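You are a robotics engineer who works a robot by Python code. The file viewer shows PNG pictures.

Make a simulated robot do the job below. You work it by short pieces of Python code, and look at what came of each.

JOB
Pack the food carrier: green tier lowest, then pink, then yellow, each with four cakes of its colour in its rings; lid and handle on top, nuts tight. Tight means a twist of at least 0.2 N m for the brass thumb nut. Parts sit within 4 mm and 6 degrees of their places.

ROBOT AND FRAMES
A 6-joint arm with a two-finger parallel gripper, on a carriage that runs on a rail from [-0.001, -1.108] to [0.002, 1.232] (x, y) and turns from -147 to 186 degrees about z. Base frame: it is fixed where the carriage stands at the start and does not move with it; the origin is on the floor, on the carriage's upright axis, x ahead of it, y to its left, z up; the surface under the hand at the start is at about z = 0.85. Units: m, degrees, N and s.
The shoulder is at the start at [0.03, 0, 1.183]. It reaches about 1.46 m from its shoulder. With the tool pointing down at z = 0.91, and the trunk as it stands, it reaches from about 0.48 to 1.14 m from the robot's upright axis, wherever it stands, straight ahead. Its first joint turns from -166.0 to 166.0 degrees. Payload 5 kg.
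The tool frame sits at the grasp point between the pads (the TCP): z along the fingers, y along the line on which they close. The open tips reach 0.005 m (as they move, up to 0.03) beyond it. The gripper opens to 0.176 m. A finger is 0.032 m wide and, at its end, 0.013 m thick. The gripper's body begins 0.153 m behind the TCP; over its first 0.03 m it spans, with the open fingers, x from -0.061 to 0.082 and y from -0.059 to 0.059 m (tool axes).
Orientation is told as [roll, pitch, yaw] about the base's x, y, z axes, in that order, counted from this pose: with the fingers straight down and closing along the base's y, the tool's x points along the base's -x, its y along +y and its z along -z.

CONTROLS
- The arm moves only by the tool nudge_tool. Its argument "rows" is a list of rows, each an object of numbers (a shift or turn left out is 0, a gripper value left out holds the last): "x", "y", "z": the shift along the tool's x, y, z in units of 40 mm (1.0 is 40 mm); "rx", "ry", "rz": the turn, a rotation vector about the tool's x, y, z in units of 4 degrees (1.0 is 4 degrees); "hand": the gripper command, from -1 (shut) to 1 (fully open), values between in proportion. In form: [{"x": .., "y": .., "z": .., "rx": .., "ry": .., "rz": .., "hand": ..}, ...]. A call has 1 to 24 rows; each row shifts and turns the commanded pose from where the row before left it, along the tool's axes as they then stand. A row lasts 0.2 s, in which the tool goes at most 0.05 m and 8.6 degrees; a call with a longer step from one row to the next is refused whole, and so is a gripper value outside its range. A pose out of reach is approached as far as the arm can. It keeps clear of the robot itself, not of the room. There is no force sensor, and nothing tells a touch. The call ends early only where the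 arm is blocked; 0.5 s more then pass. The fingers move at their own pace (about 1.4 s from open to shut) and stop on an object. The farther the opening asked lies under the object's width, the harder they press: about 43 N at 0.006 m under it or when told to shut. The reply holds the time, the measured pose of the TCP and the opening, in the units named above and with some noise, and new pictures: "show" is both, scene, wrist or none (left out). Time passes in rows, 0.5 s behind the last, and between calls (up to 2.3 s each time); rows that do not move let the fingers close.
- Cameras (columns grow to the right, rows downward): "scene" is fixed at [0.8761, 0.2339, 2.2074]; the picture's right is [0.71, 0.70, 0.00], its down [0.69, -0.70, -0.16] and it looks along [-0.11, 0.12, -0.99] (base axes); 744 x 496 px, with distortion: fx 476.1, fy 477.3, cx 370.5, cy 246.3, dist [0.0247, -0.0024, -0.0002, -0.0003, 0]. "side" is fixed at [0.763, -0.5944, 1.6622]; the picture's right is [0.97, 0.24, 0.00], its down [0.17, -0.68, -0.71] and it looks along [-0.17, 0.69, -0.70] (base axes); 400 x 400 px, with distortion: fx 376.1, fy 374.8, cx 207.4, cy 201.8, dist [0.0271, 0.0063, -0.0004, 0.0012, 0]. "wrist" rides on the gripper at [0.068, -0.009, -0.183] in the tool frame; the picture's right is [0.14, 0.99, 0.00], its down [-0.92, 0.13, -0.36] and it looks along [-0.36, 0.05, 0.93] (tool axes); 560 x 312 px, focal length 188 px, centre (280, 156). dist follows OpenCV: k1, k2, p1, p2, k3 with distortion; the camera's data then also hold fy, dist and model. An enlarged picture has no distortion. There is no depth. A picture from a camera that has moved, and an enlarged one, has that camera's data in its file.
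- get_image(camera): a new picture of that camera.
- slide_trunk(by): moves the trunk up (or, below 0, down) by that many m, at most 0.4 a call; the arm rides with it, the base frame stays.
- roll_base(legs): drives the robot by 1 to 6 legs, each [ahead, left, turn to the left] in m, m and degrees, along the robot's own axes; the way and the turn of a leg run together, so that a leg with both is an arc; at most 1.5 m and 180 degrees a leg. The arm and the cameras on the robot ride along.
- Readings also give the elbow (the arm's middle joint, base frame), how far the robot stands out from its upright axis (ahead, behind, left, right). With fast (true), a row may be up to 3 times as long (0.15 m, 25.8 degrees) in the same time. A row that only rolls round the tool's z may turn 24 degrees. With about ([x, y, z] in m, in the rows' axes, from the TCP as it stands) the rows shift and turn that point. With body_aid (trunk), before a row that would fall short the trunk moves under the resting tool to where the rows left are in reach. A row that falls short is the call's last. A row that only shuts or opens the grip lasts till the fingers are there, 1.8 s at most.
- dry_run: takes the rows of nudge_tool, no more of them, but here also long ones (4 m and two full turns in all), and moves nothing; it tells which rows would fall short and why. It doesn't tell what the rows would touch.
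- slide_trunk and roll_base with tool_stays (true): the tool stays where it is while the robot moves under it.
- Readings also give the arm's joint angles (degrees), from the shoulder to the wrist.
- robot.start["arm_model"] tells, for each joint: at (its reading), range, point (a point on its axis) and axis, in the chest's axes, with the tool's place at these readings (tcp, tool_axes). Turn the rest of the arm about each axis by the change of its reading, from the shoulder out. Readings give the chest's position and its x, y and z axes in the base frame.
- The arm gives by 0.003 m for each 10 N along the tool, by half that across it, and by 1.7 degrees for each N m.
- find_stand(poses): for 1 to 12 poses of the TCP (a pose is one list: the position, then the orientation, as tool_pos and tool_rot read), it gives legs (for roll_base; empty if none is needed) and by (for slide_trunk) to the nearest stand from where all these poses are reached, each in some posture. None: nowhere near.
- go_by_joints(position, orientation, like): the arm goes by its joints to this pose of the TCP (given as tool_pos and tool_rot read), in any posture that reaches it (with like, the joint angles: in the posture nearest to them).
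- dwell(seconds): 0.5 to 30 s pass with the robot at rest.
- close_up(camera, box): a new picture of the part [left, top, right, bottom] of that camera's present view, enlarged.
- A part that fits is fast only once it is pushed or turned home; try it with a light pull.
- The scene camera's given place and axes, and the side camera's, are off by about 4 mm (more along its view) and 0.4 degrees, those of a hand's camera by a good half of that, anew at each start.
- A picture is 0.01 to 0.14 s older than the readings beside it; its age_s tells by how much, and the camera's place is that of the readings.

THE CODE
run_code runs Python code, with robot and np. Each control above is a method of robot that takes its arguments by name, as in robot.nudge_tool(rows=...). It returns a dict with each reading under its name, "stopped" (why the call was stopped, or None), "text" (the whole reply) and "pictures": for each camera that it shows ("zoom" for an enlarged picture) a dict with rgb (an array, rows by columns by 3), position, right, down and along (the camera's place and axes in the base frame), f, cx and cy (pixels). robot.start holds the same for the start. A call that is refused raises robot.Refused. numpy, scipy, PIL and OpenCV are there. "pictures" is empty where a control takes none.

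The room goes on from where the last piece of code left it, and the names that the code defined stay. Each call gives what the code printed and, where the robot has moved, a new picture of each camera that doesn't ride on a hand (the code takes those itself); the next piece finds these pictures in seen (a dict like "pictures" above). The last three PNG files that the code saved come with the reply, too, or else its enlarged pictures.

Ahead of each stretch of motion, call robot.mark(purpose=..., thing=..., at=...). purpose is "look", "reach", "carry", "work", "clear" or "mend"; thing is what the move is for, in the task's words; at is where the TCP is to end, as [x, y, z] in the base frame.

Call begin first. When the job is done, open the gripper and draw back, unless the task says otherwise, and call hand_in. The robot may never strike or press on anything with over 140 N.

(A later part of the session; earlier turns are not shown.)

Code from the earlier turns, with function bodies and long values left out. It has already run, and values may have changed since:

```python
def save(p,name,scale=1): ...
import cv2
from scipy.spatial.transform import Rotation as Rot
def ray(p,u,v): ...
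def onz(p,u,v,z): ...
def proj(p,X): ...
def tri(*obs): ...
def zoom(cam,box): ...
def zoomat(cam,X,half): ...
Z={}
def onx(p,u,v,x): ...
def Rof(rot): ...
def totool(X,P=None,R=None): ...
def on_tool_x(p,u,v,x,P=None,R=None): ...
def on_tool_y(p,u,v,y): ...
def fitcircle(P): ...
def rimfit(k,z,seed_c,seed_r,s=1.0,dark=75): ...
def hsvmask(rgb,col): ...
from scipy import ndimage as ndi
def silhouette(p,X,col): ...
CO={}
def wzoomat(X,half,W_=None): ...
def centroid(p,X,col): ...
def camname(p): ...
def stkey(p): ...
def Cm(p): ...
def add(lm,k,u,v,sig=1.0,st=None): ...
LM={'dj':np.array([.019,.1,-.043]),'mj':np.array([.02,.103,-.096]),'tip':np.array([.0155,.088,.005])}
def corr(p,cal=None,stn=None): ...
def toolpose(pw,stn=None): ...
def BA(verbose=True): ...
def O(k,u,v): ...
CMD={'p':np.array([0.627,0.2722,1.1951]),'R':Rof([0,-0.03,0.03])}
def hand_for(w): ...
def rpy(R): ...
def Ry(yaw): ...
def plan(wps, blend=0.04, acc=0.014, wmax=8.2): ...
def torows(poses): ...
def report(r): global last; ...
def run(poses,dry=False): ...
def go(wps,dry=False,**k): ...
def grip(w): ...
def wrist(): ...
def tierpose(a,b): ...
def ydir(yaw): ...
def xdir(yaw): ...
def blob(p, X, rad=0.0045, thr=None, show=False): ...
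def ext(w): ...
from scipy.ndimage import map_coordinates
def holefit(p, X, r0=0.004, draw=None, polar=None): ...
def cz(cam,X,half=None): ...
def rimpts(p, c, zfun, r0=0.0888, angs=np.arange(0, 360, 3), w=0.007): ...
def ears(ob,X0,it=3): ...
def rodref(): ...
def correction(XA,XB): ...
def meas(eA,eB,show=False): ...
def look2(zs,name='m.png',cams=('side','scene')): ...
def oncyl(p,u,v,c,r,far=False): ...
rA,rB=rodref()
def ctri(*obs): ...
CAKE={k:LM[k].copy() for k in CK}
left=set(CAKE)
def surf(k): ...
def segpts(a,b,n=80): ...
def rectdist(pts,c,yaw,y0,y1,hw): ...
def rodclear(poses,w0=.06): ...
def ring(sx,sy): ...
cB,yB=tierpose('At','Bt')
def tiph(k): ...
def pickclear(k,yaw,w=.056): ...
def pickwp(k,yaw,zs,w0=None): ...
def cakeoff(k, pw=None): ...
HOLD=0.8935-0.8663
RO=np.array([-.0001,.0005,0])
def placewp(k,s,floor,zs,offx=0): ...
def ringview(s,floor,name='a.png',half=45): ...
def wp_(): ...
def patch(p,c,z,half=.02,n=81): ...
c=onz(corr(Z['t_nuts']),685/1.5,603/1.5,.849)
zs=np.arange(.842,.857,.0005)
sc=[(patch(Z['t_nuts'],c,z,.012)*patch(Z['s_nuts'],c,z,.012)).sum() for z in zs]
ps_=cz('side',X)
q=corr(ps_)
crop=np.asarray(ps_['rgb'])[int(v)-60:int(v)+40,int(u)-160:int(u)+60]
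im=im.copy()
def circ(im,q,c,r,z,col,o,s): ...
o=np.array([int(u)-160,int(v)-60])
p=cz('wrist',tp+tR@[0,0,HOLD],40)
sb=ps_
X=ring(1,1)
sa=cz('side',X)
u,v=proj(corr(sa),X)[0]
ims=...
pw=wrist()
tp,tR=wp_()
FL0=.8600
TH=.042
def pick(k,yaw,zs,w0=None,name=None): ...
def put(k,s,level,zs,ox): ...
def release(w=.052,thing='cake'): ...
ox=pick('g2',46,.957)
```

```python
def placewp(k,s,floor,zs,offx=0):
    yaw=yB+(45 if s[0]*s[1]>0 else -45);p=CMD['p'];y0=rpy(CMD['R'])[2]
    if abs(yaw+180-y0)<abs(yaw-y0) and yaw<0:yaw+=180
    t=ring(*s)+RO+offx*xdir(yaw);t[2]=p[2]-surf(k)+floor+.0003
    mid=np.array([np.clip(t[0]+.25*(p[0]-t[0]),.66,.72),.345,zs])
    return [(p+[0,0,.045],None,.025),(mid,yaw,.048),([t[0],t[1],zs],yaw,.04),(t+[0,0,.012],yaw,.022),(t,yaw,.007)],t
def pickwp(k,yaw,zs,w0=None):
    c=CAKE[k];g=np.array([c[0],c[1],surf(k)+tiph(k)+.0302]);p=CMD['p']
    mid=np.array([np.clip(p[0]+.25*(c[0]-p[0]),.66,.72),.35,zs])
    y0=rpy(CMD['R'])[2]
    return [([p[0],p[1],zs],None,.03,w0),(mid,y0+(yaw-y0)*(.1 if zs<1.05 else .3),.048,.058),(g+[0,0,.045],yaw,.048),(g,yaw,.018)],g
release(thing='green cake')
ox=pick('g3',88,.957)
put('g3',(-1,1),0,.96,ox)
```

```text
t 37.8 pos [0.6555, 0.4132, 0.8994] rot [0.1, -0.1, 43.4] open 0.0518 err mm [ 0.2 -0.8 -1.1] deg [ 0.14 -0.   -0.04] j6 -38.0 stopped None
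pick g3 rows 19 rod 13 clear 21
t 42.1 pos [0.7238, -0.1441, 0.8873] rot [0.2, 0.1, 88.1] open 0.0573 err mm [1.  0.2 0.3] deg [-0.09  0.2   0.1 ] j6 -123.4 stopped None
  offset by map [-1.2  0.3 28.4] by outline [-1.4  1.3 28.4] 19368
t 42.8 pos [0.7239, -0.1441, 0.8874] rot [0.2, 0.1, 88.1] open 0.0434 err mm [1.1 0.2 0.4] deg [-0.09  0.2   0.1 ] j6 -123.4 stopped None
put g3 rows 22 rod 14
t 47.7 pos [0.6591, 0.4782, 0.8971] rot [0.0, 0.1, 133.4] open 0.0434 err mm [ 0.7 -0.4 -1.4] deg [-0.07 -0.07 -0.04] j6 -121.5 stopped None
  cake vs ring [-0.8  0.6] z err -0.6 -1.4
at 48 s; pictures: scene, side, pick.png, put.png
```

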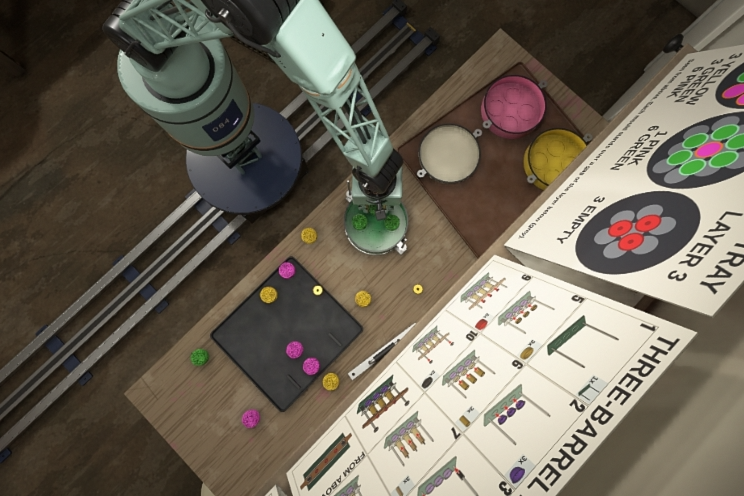

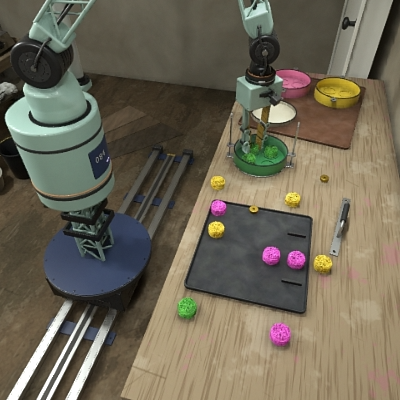

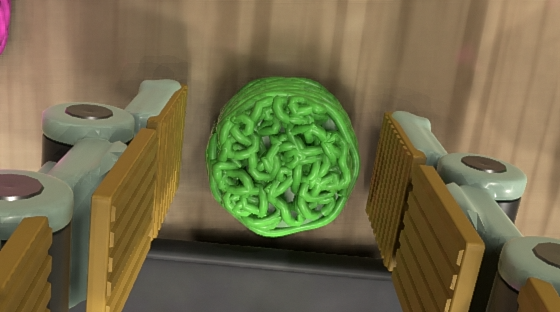

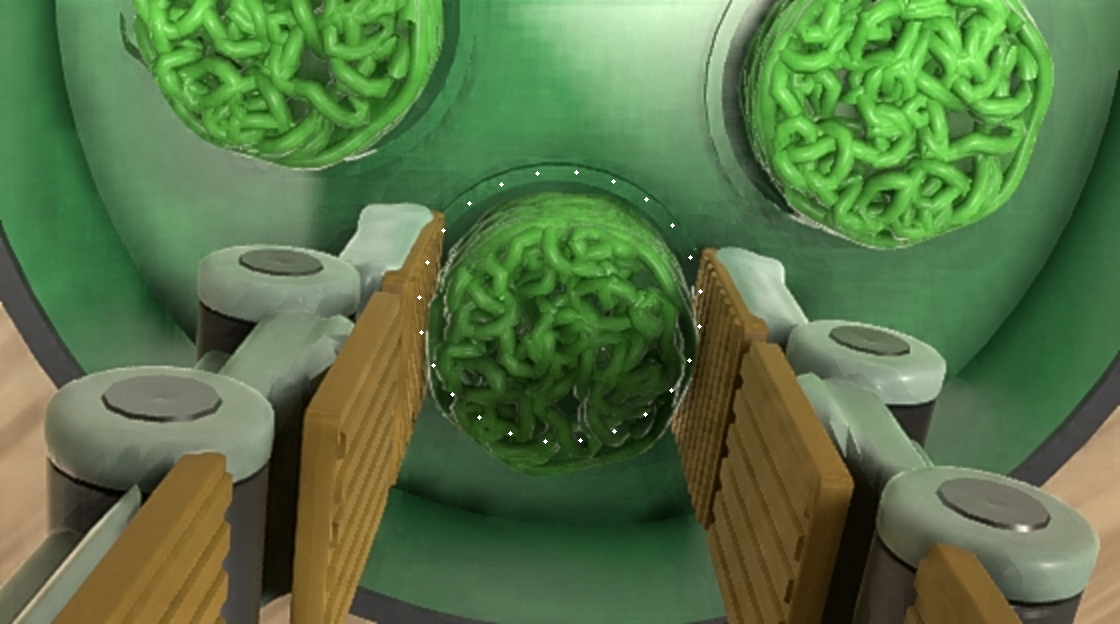

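```python
release(thing='green cake')
ox=pick('g4',112,.957)
X=np.array([cB[0],cB[1],.875]);Z['t8']=cz('scene',X);Z['s8']=cz('side',X)
save(Z['t8'],'a.png',1.5);save(Z['s8'],'b.png',2)
def toppatch(p,c,rot=0,half=.014,n=57):
    xs=np.linspace(-half,half,n);A,B=np.meshgrid(xs,xs);P=np.array(c)+A.reshape(-1,1)*xdir(rot)+B.reshape(-1,1)*ydir(rot)
    uv=proj(corr(p),P)-.5;g=np.asarray(p['rgb']).astype(float).mean(2)
    a=map_coordinates(g,[uv[:,1],uv[:,0]],order=1).reshape(n,n);a=a-ndi.gaussian_filter(a,8);a=ndi.gaussian_filter(a,1);a-=a.mean();return a/np.linalg.norm(a)
def track(k,now,X0,rot):
    c0=CAKE[k]+[0,0,.010];obs=[];sc=[]
    for (p0,_,_),p1 in zip(CO[k],now):
        ref=toppatch(p0,c0);best=(-1,)
        for dx in np.arange(-.005,.0051,.0005):
            for dy in np.arange(-.008,.0081,.0005):
                s=(ref*toppatch(p1,X0+[dx,dy,0],rot)).sum()
                if s>best[0]:best=(s,dx,dy)
        obs.append((corr(p1),*proj(corr(p1),X0+[best[1],best[2],0])[0]));sc.append(round(best[0],2))
    X,e=tri(*obs);return X-[0,0,.010],e,sc
for k,s,rot in[('g1',(1,1),0),('g2',(-1,-1),-2.8),('g3',(-1,1),45.3)]:
    X0=ring(*s)+RO;X0[2]=.881;X,e,sc=track(k,(Z['t8'],Z['s8']),X0,rot);print(k,((X-X0)*1000)[:2].round(1),X[2].round(4),e,sc)
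```

```text
t 48.2 pos [0.6592, 0.4783, 0.897] rot [0.1, 0.1, 133.4] open 0.0515 err mm [ 0.8 -0.3 -1.5] deg [-0.14  0.   -0.04] j6 -121.5 stopped None
pick g4 rows 21 rod 14 clear 29
t 52.8 pos [0.6085, -0.1669, 0.8856] rot [-0.1, 0.1, 112.3] open 0.0574 err mm [ 0.6 -1.8 -1.4] deg [-0.05 -0.13  0.3 ] j6 -154.4 stopped None
  offset by map [-0.1  0.4 25.9] by outline [-2.3 -0.2 25.9] 19510
t 53.7 pos [0.6083, -0.1669, 0.8859] rot [-0.2, 0.0, 111.8] open 0.0442 err mm [ 0.4 -1.8 -1.1] deg [ 0.07 -0.19 -0.2 ] j6 -153.9 stopped None
g1 [-0.2  0.4] 0.8717 [0.3, 0.3] [np.float64(0.9), np.float64(0.91)]
g2 [-0.4 -0.1] 0.8718 [0.0, 0.0] [np.float64(0.92), np.float64(0.89)]
g3 [ 0.5 -0.4] 0.873 [1.2, 1.2] [np.float64(0.83), np.float64(0.74)]
at 54 s; pictures: scene, side, pick.png, a.png, b.png
```

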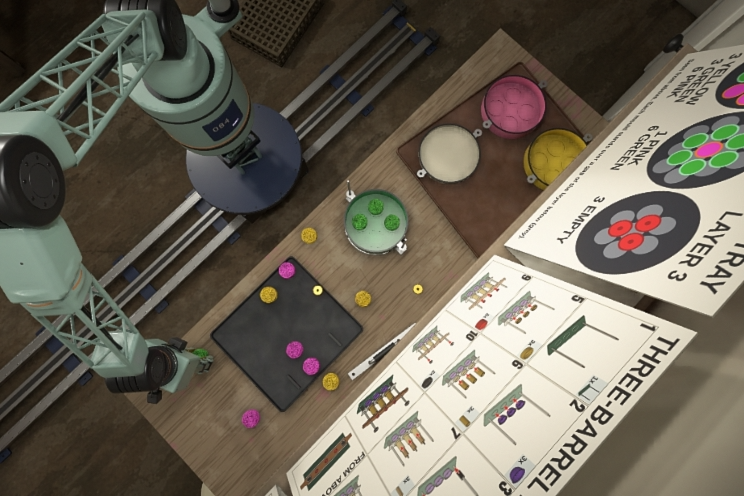

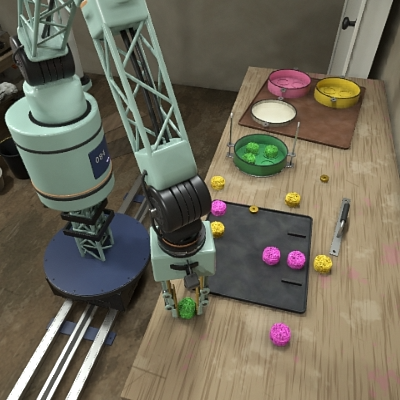

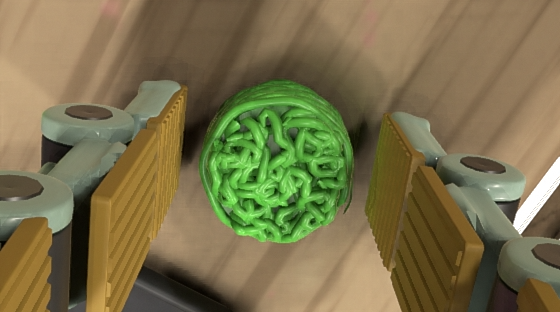

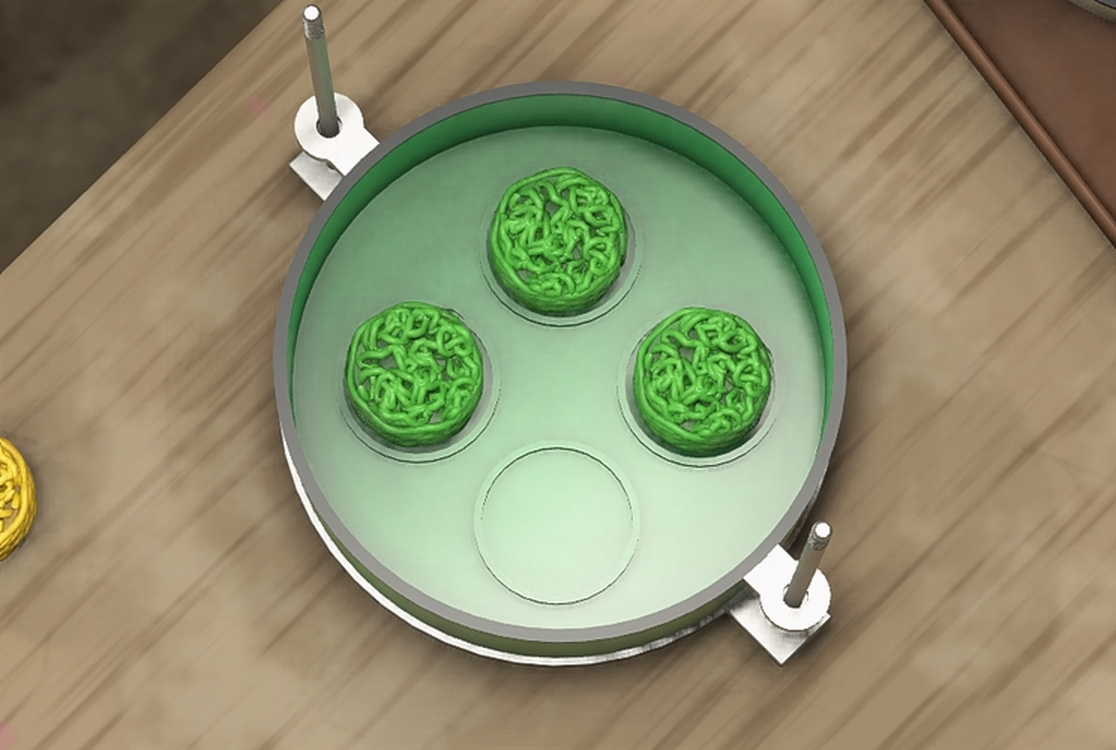

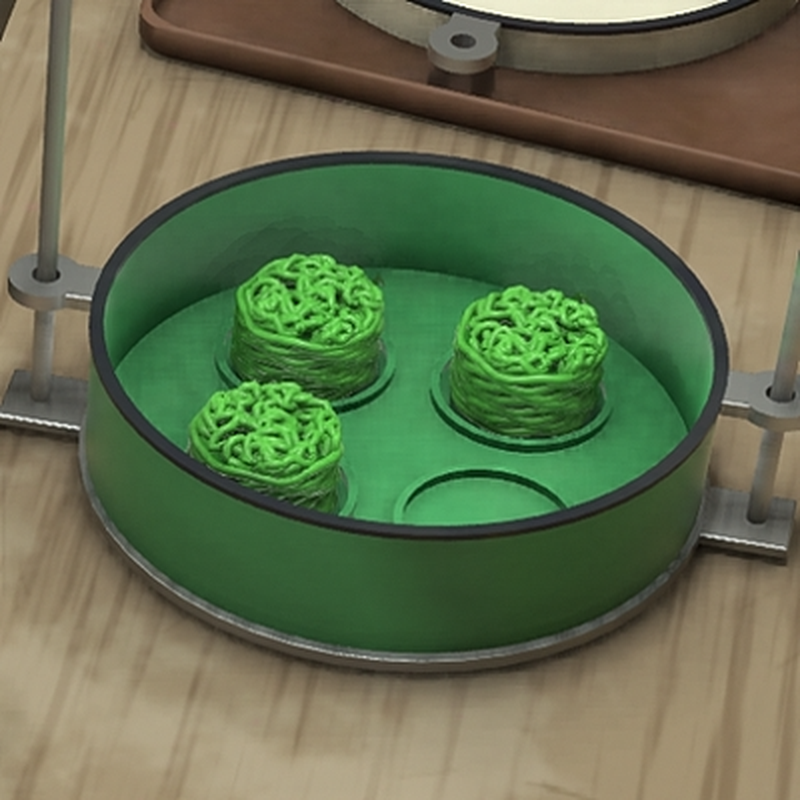

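```python
put('g4',(1,-1),0,.96,-.0018)
```

```text
put g4 rows 21 rod 14
t 58.4 pos [0.7228, 0.4108, 0.8986] rot [0.0, 0.0, 133.5] open 0.0442 err mm [ 0.6 -0.5  0.1] deg [0.   0.   0.06] j6 -128.6 stopped None
  cake vs ring [0.3 0.3] z err -0.8 0.1
at 58 s; pictures: scene, side, put.png
```

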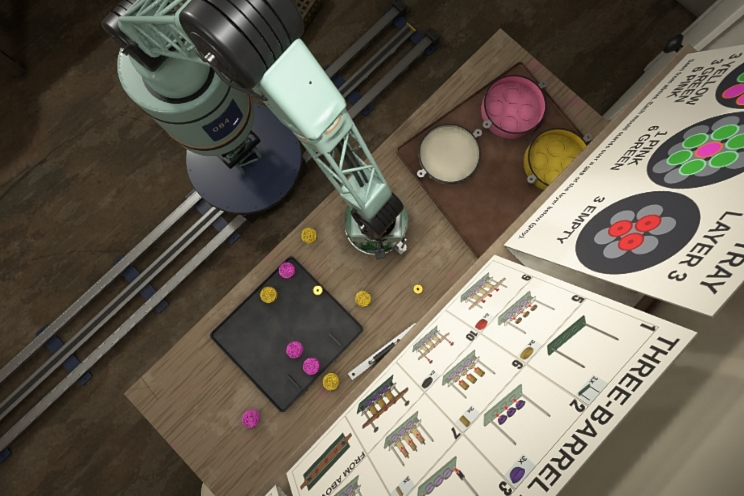

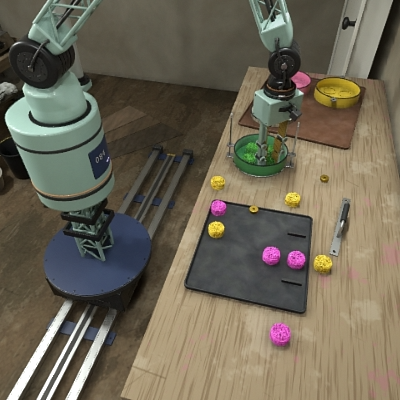

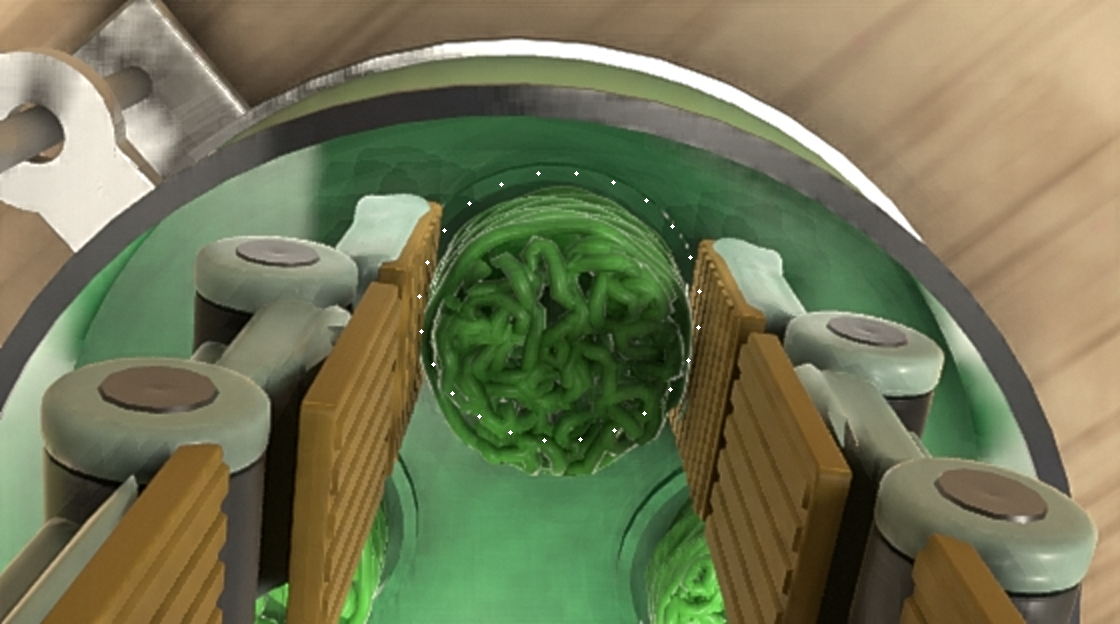

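```python
def totier(a,b,zs,zg,name,yawnear=None):
    c,y=tierpose(a,b);g=c+.088*ydir(y)+[0,-.0008,0];g[2]=zg;p=CMD['p'];y0=rpy(CMD['R'])[2]
    wp=[([p[0],p[1],zs],None,.03),([.70+.1*(g[0]-.70),.55,zs],y0+.1*(y-y0),.048,.024),(g+[0,0,.058],y,.048),(g,y,.018)]
    ps=plan(wp,blend=[.025,.06,.025]);rc=rodclear(ps);print('rows',len(ps),'rod',rc,g,y);assert rc>=8
    robot.mark(purpose='reach',thing=name,at=g.tolist());run(ps)
    pw=wrist();save(pw,'a.png',2);tp,tR=toolpose(pw)
    h=holefit(cz('wrist',LM[a]),LM[a]);print('ear in tool',tR.T@(h[1]-tp),h[2:],'far',tR.T@(LM[b]-tp))
release(thing='green cake')
totier('Pn','Pf',.96,.9015,'pink tier')
X=np.array([cB[0],cB[1],.875]);Z['t9']=cz('scene',X);Z['s9']=cz('side',X);save(Z['t9'],'b.png',1.5);save(Z['s9'],'c.png',2)
```

```text
t 58.9 pos [0.7228, 0.4108, 0.8984] rot [0.0, 0.0, 133.5] open 0.0516 err mm [ 0.6 -0.5 -0.1] deg [0.   0.   0.06] j6 -128.6 stopped None
rows 20 rod 14 [0.6499 0.9936 0.9015] 80.72215995614825
t 63.4 pos [0.6506, 0.9944, 0.9003] rot [0.0, 0.0, 80.7] open 0.0235 err mm [ 0.7  0.8 -1.2] deg [ 0.    0.   -0.02] j6 -34.6 stopped None
ear in tool [ 0.1056 -0.0885  0.0042] (np.float64(0.004175194306238861), 1.0) far [-0.1063 -0.0883  0.0047]
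at 63 s; pictures: scene, side, a.png, b.png, c.png
```

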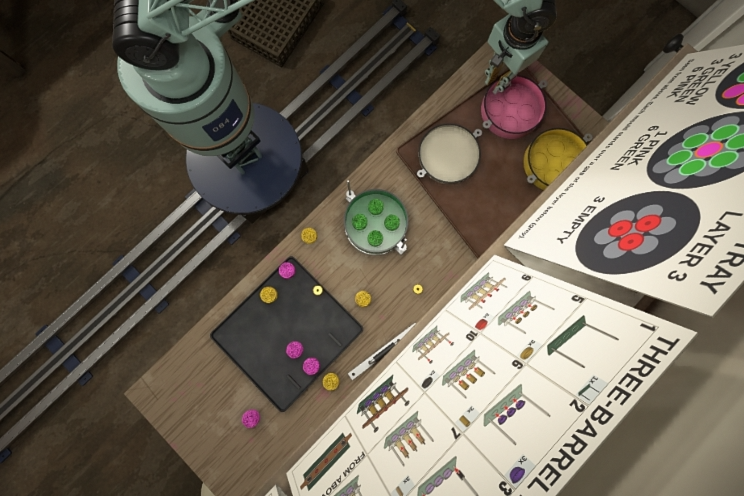

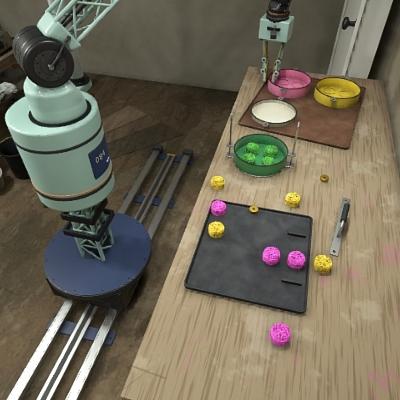

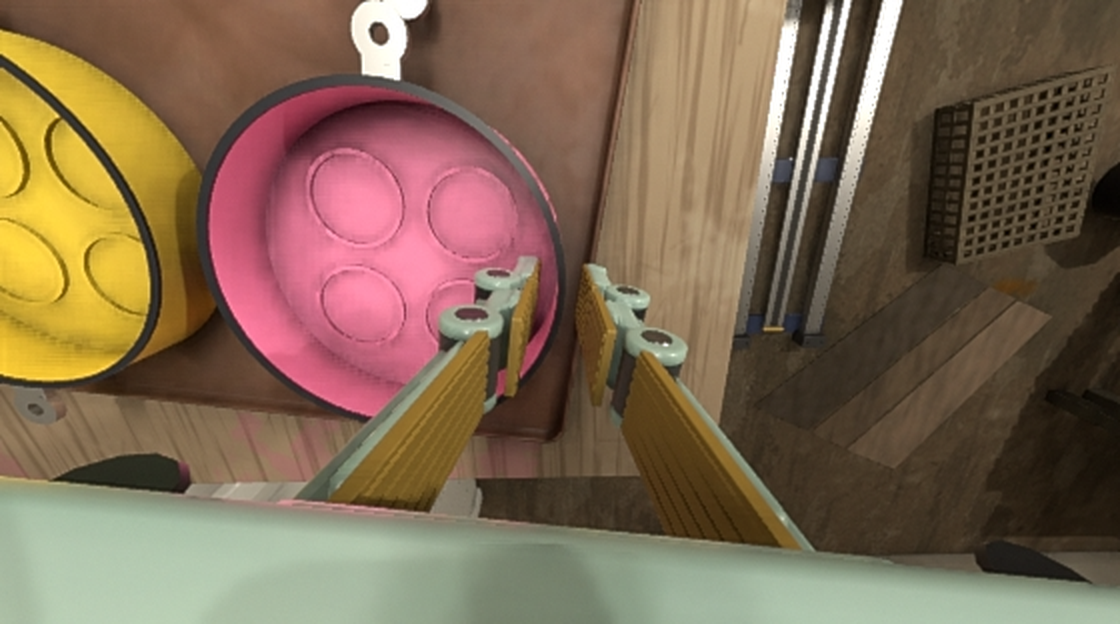

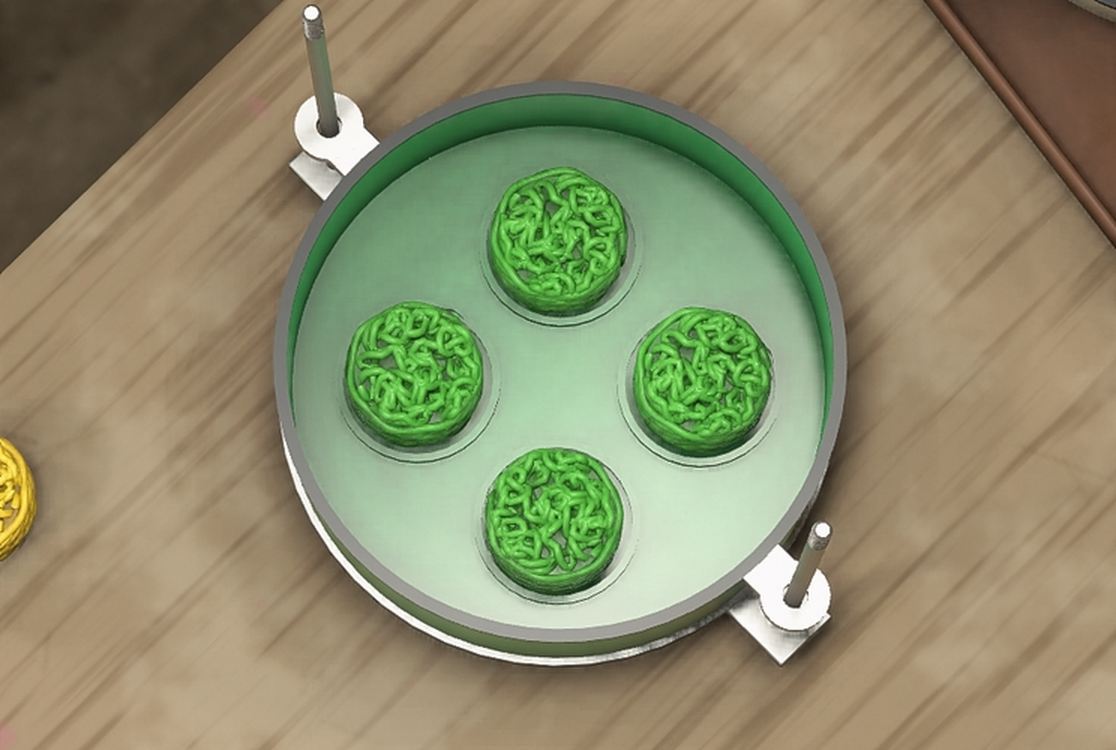

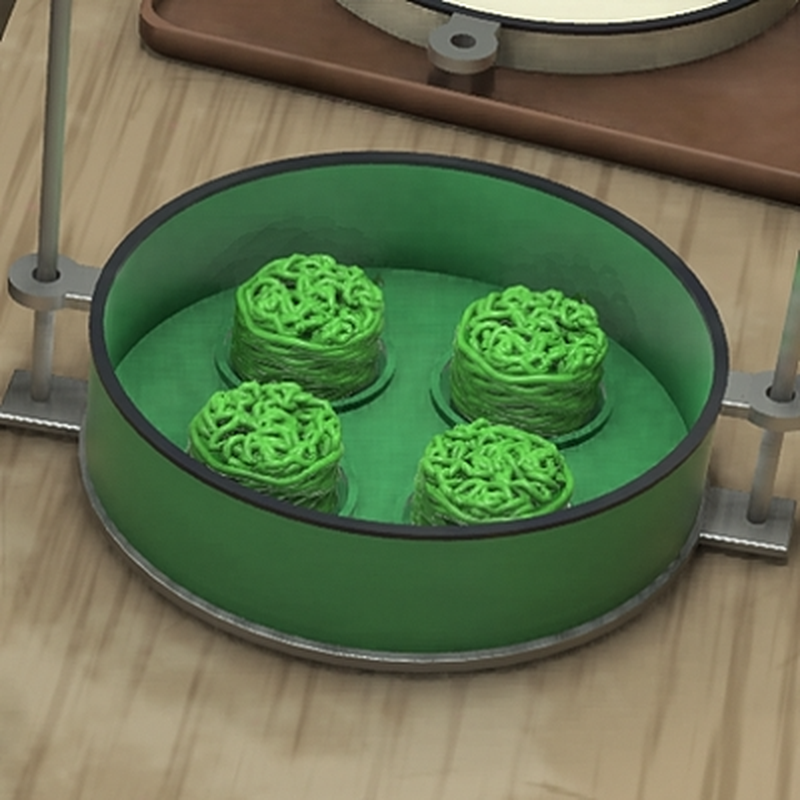

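```python
X0=ring(1,-1)+RO;X0[2]=.881;X,e,sc=track('g4',(Z['t9'],Z['s9']),X0,21.7);print(((X-X0)*1000)[:2].round(1),X[2].round(4),e,sc)
print('rods',proj(corr(Z['t9']),[rA,rB])*1.5)
def carrytier(name,mid,zh=1.041):
    t=cB+.088*ydir(yB)+[-.0007,.0017,0];t[2]=zh;y0=rpy(CMD['R'])[2];yt=yB+.2
    wp=[(CMD['p']+[0,0,.075],None,.03),(mid,yt+.42*(y0-yt),.042),([t[0],t[1],1.097],yt,.035),(t,yt,.016)]
    ps=plan(wp,blend=[.04,.06,.025]);print('rows',len(ps));robot.mark(purpose='carry',thing=name,at=t.tolist());run(ps)
r=grip(0);assert .004<r['opening']<.008
carrytier('pink tier',[.675,.72,1.092])
a,b=meas(rA+[0,0,.013],rB+[0,0,.013],True)
```

```text
[ 0.7 -0.1] 0.8716 [0.7, 0.7] [np.float64(0.78), np.float64(0.68)]
rods [[311.2558  12.0755]
 [821.8976 528.5396]]
t 64.1 pos [0.6505, 0.9945, 0.9001] rot [0.0, 0.0, 80.9] open 0.0054 err mm [ 0.6  0.9 -1.4] deg [0.   0.   0.18] j6 -34.7 stopped None
rows 21
t 68.8 pos [0.6921, 0.5353, 1.0386] rot [0.1, -0.3, -1.3] open 0.0054 err mm [ 0.5 -0.3 -2.4] deg [ 0.09 -0.3   0.06] j6 16.6 stopped None
A off mm [ 0.63  0.12 11.44] ([0.1, 0.1], [(np.float64(4.12), 0.65), (np.float64(4.13), 0.9333333333333333)])
B off mm [ 0.79 -0.4  12.12] ([0.0, 0.0], [(np.float64(4.15), 0.7666666666666667), (np.float64(4.08), 0.9833333333333333)])
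at 69 s; pictures: scene, side, m.png
```

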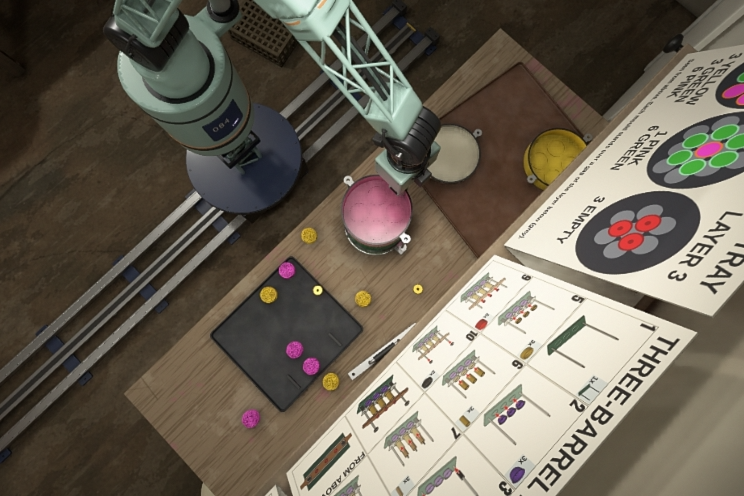

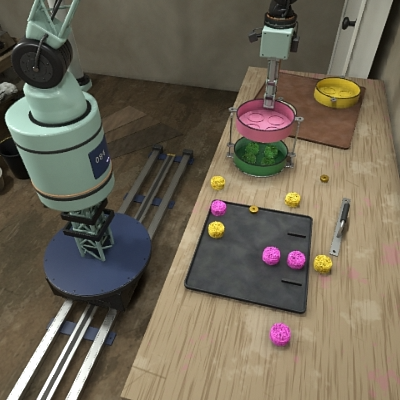

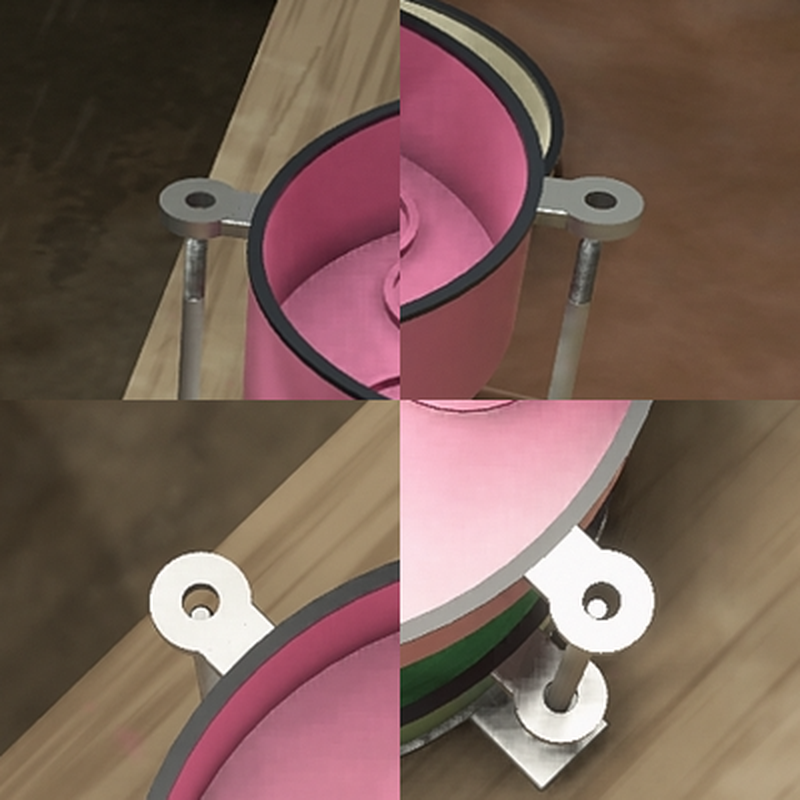

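```python
def thread(name,d,zend,drop=.021):
    p=CMD['p']+[d[0],d[1],-drop];e=p.copy();e[2]=zend
    robot.mark(purpose='carry',thing=name,at=e.tolist())
    r=go([(CMD['p']+[d[0],d[1],-.004],None,.004),(p,None,.005)],blend=0)
    er=Rot.from_matrix(Rof(r['tool_rot'])@CMD['R'].T).as_rotvec(degrees=True)
    assert r['tool_pos'][2]-p[2]<.001 and np.abs(er).max()<.7,'caught'
    return e
e=thread('pink tier',(-.0005,0),.9015+.042+.0003)
look2(1.012)
```

```text
t 70.1 pos [0.6917, 0.5354, 1.0198] rot [-0.1, 0.0, -1.1] open 0.0054 err mm [ 0.6 -0.2 -0.2] deg [-0.1   0.    0.26] j6 17.0 stopped None
at 70 s; pictures: scene, side, m.png
```

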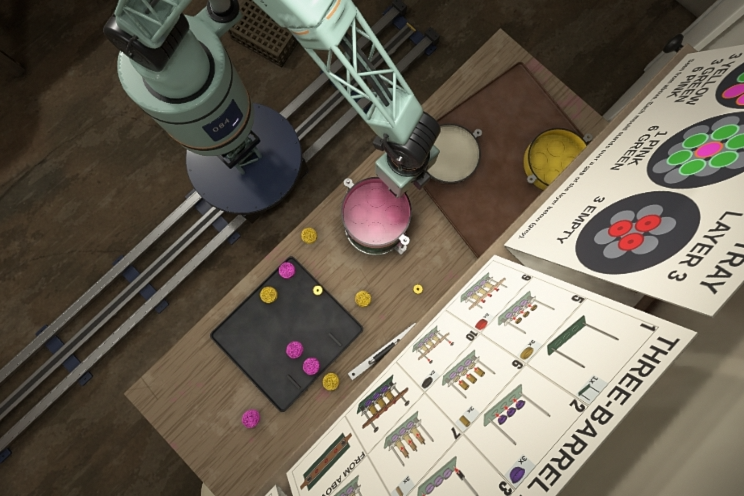

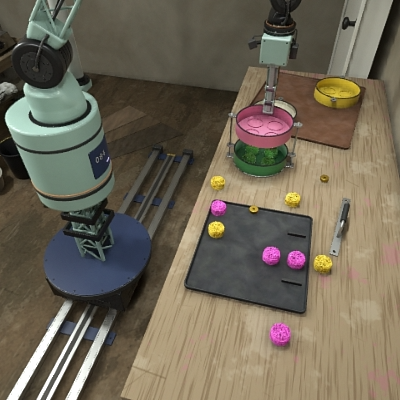

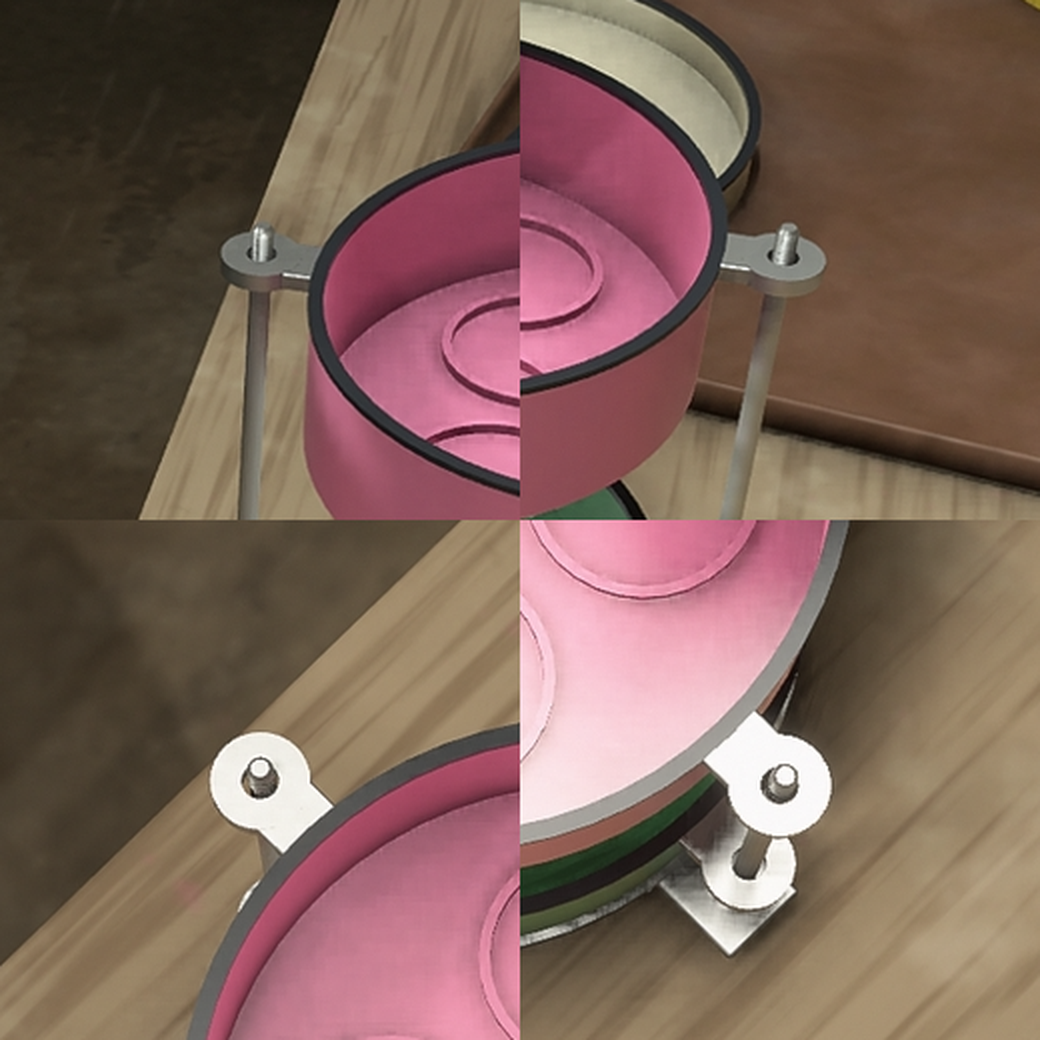

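```python
e=e+[-.0003,.0003,-.0005]
robot.mark(purpose='carry',thing='pink tier',at=e.tolist())
go([(e+[0,0,.012],None,.02),(e,None,.005)],blend=0);wp_()
look2(.93)
X=np.array([cB[0],cB[1],.905]);save(cz('side',X,40),'a.png',2)
for k in('p1','p2','p3','p4'):print(k,[int(pickclear(k,y)*1000) for y in range(-90,91,15)])
```

```text
t 71.7 pos [0.6913, 0.5354, 0.9453] rot [-0.4, 0.0, -1.2] open 0.0054 err mm [ 0.5 -0.5  2. ] deg [-0.4   0.01  0.16] j6 18.1 stopped None
  cam-based tcp [0.6904 0.5329 0.9456] [-0.6  -0.1  -1.06] err [-0.4 -3.   2.3]
p1 [45, 46, 40, 29, 19, 14, 16, 16, 14, 18, 27, 38, 45]
p2 [-3, -5, -4, 4, 15, 22, 28, 23, 17, 7, -2, -6, -3]
p3 [-3, -5, -4, 4, 15, 22, 28, 23, 17, 7, -2, -6, -3]
p4 [53, 43, 35, 29, 26, 26, 28, 26, 26, 29, 35, 43, 53]
at 72 s; pictures: scene, side, m.png, a.png
```

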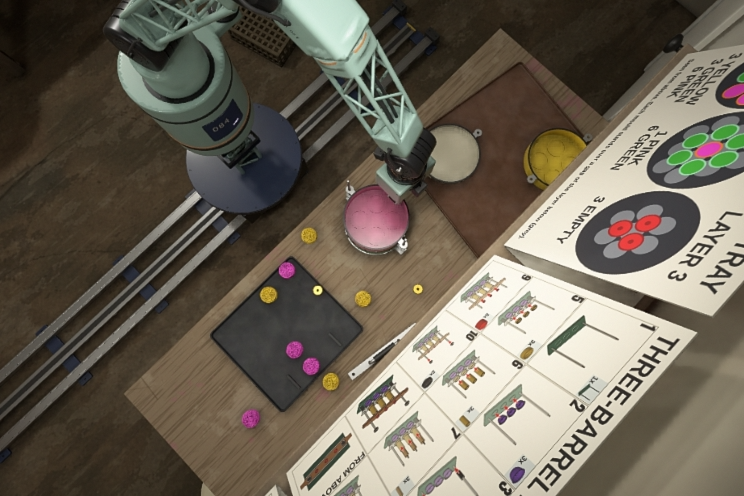

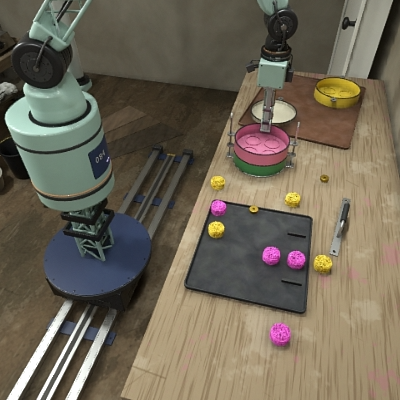

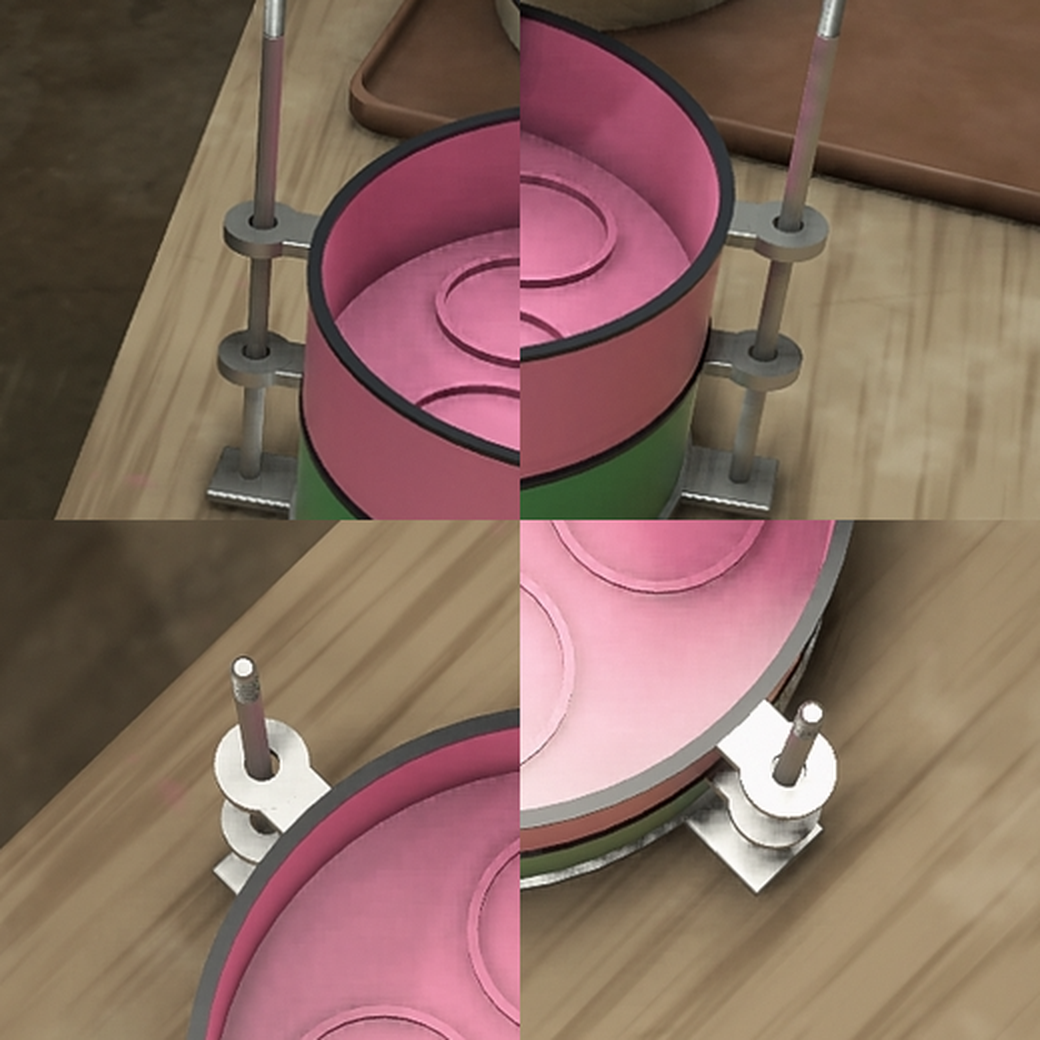

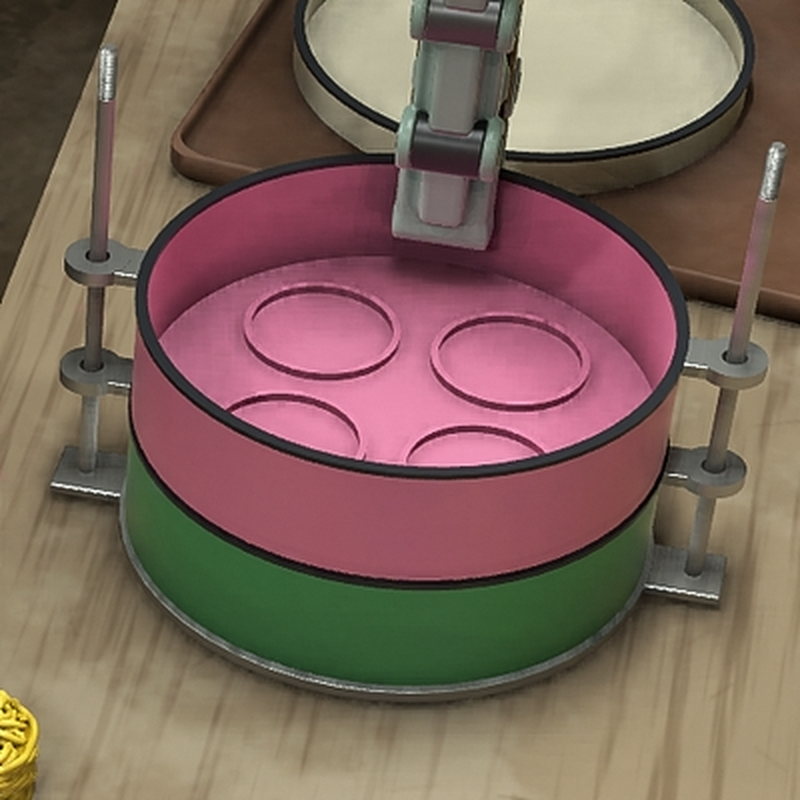

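```python
robot.mark(purpose='clear',thing='pink tier',at=(CMD['p']+[0,0,.002]).tolist())
run([(CMD['p']+[0,0,.001],CMD['R'],.02),(CMD['p']+[0,0,.002],CMD['R'],.02)])
ox=pick('p2',28,1.0)
X=np.array([cB[0],cB[1],.915]);Z['t10']=cz('scene',X);Z['s10']=cz('side',X);save(Z['t10'],'a.png',1.5);save(Z['s10'],'b.png',2)
```

```text
t 72.7 pos [0.6899, 0.5364, 0.9435] rot [0.2, 0.0, -1.1] open 0.0199 err mm [-0.9  0.5 -1.8] deg [ 0.2  -0.    0.26] j6 16.4 stopped None
pick p2 rows 18 rod 65 clear 18
t 76.6 pos [0.7815, 0.0333, 0.8952] rot [0.1, 0.0, 28.1] open 0.0579 err mm [0.7 0.  0.1] deg [0.09 0.05 0.1 ] j6 -51.1 stopped None
  offset by map [ 0.5  1.6 28.1] by outline [ 0.   1.4 28.1] 19686
t 77.5 pos [0.7816, 0.0336, 0.8952] rot [0.1, 0.0, 28.1] open 0.0441 err mm [0.8 0.3 0.1] deg [0.09 0.05 0.1 ] j6 -51.1 stopped None
at 78 s; pictures: scene, side, pick.png, a.png, b.png
```

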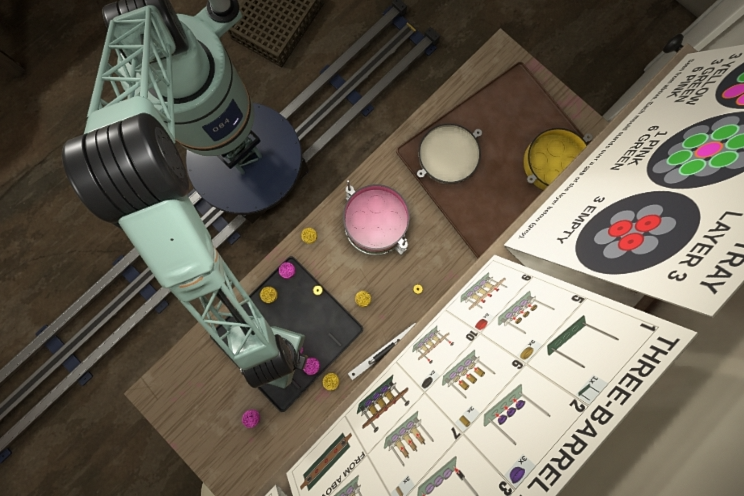

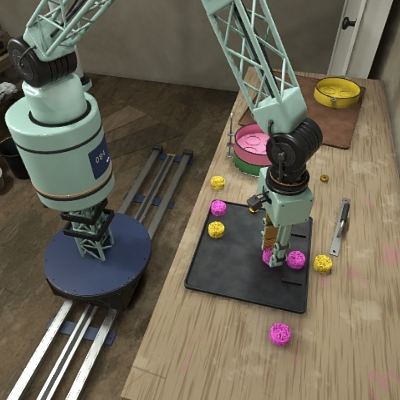

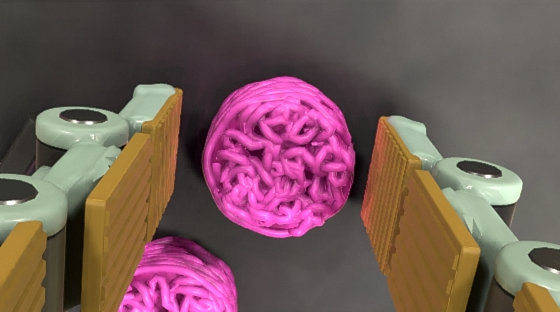

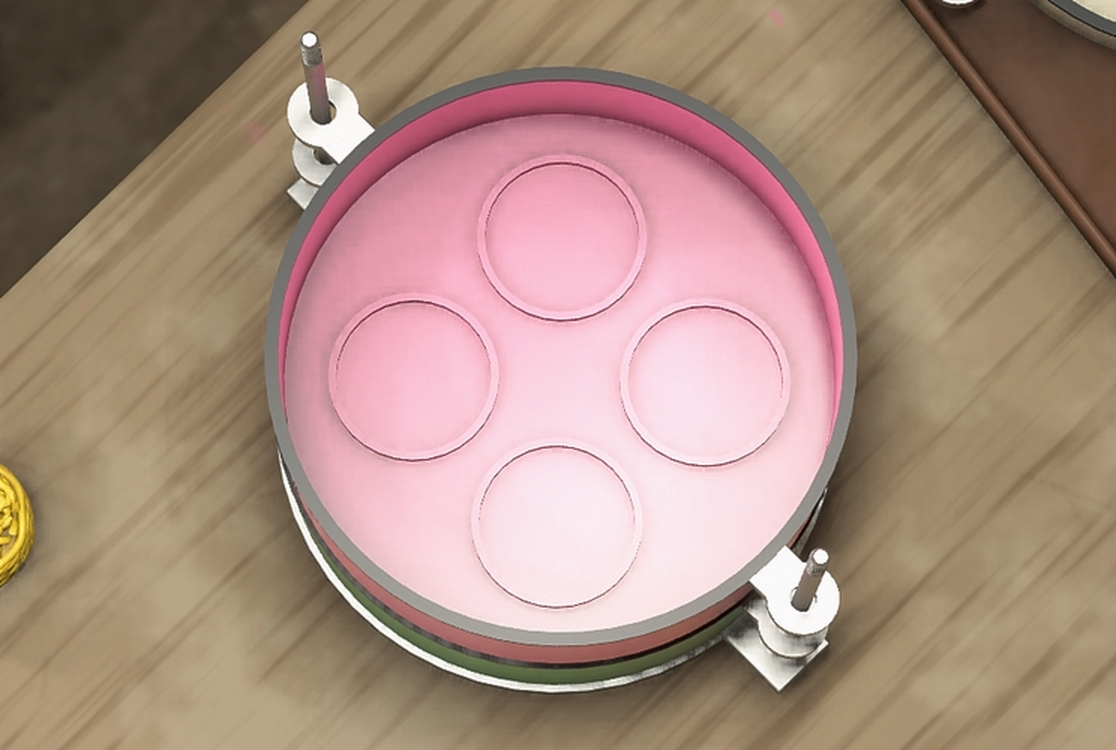

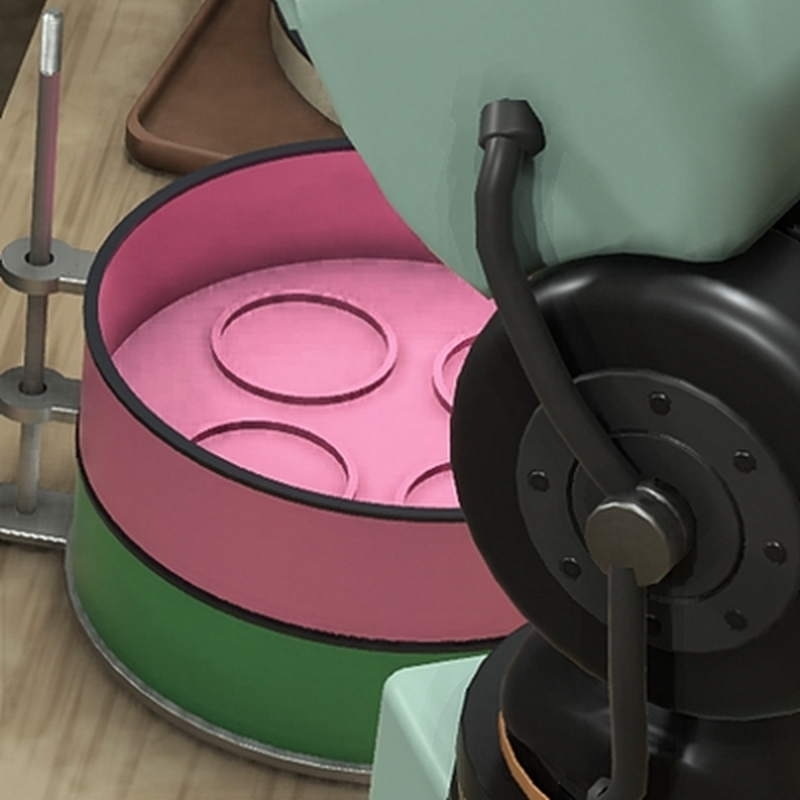

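```python
X,e_=ctri((Z['t10'],562/1.5,238/1.5),(Z['s10'],304/2,346/2));print('ring top',X,e_)
print('green ring top',ctri((Z['t6'],561/1.5,242/1.5),(ps_,178/2,391/2-.3)))
q=corr(Z['t10'])
for s,(u,v) in {(-1,1):(562,238),(-1,-1):(414,378),(1,1):(705,382),(1,-1):(557,524)}.items():
    print(s,((onz(q,u/1.5,v/1.5,X[2])-ring(*s))*1000)[:2])
print(proj(q,[rA,rB])*1.5)
```

```text
ring top [0.6579 0.4806 0.9038] [0.1, 0.1]
green ring top (array([0.6574, 0.4808, 0.8552]), [0.2, 0.2])
(-1, 1) [-0.2393  1.2471]
(-1, -1) [0.0464 1.1673]
(1, 1) [-0.4949  1.3604]
(1, -1) [-0.0979  1.1897]
[[309.0058  38.9255]
 [819.6476 555.3896]]
at 78 s; pictures: none, as the robot has not moved
```

```python
TH=.044;RO=np.array([-.0002,.0012,0])
def good(d,ze): return np.hypot(*d[:2])<2.3 and ze<.0018
d,ze=put('p2',(1,1),1,1.004,ox);assert good(d,ze)
import shutil;shutil.copy('put.png','put0.png')
release(thing='pink cake')
ox=pick('p3',25,1.001)
d,ze=put('p3',(-1,-1),1,1.004,ox)
```

```text
put p2 rows 18 rod 14
t 81.5 pos [0.7232, 0.4794, 0.9448] rot [0.0, 0.1, 43.1] open 0.0441 err mm [0.4 0.7 0.3] deg [-0.07  0.07 -0.34] j6 -32.8 stopped None
  cake vs ring [ 1.2 -2.9] z err -0.2 0.3
Traceback (most recent call last):
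  File "code55", line 4, in <module>
    d,ze=put('p2',(1,1),1,1.004,ox);assert good(d,ze)
                                           ~~~~^^^^^^
AssertionError
at 82 s; pictures: scene, side, put.png
```

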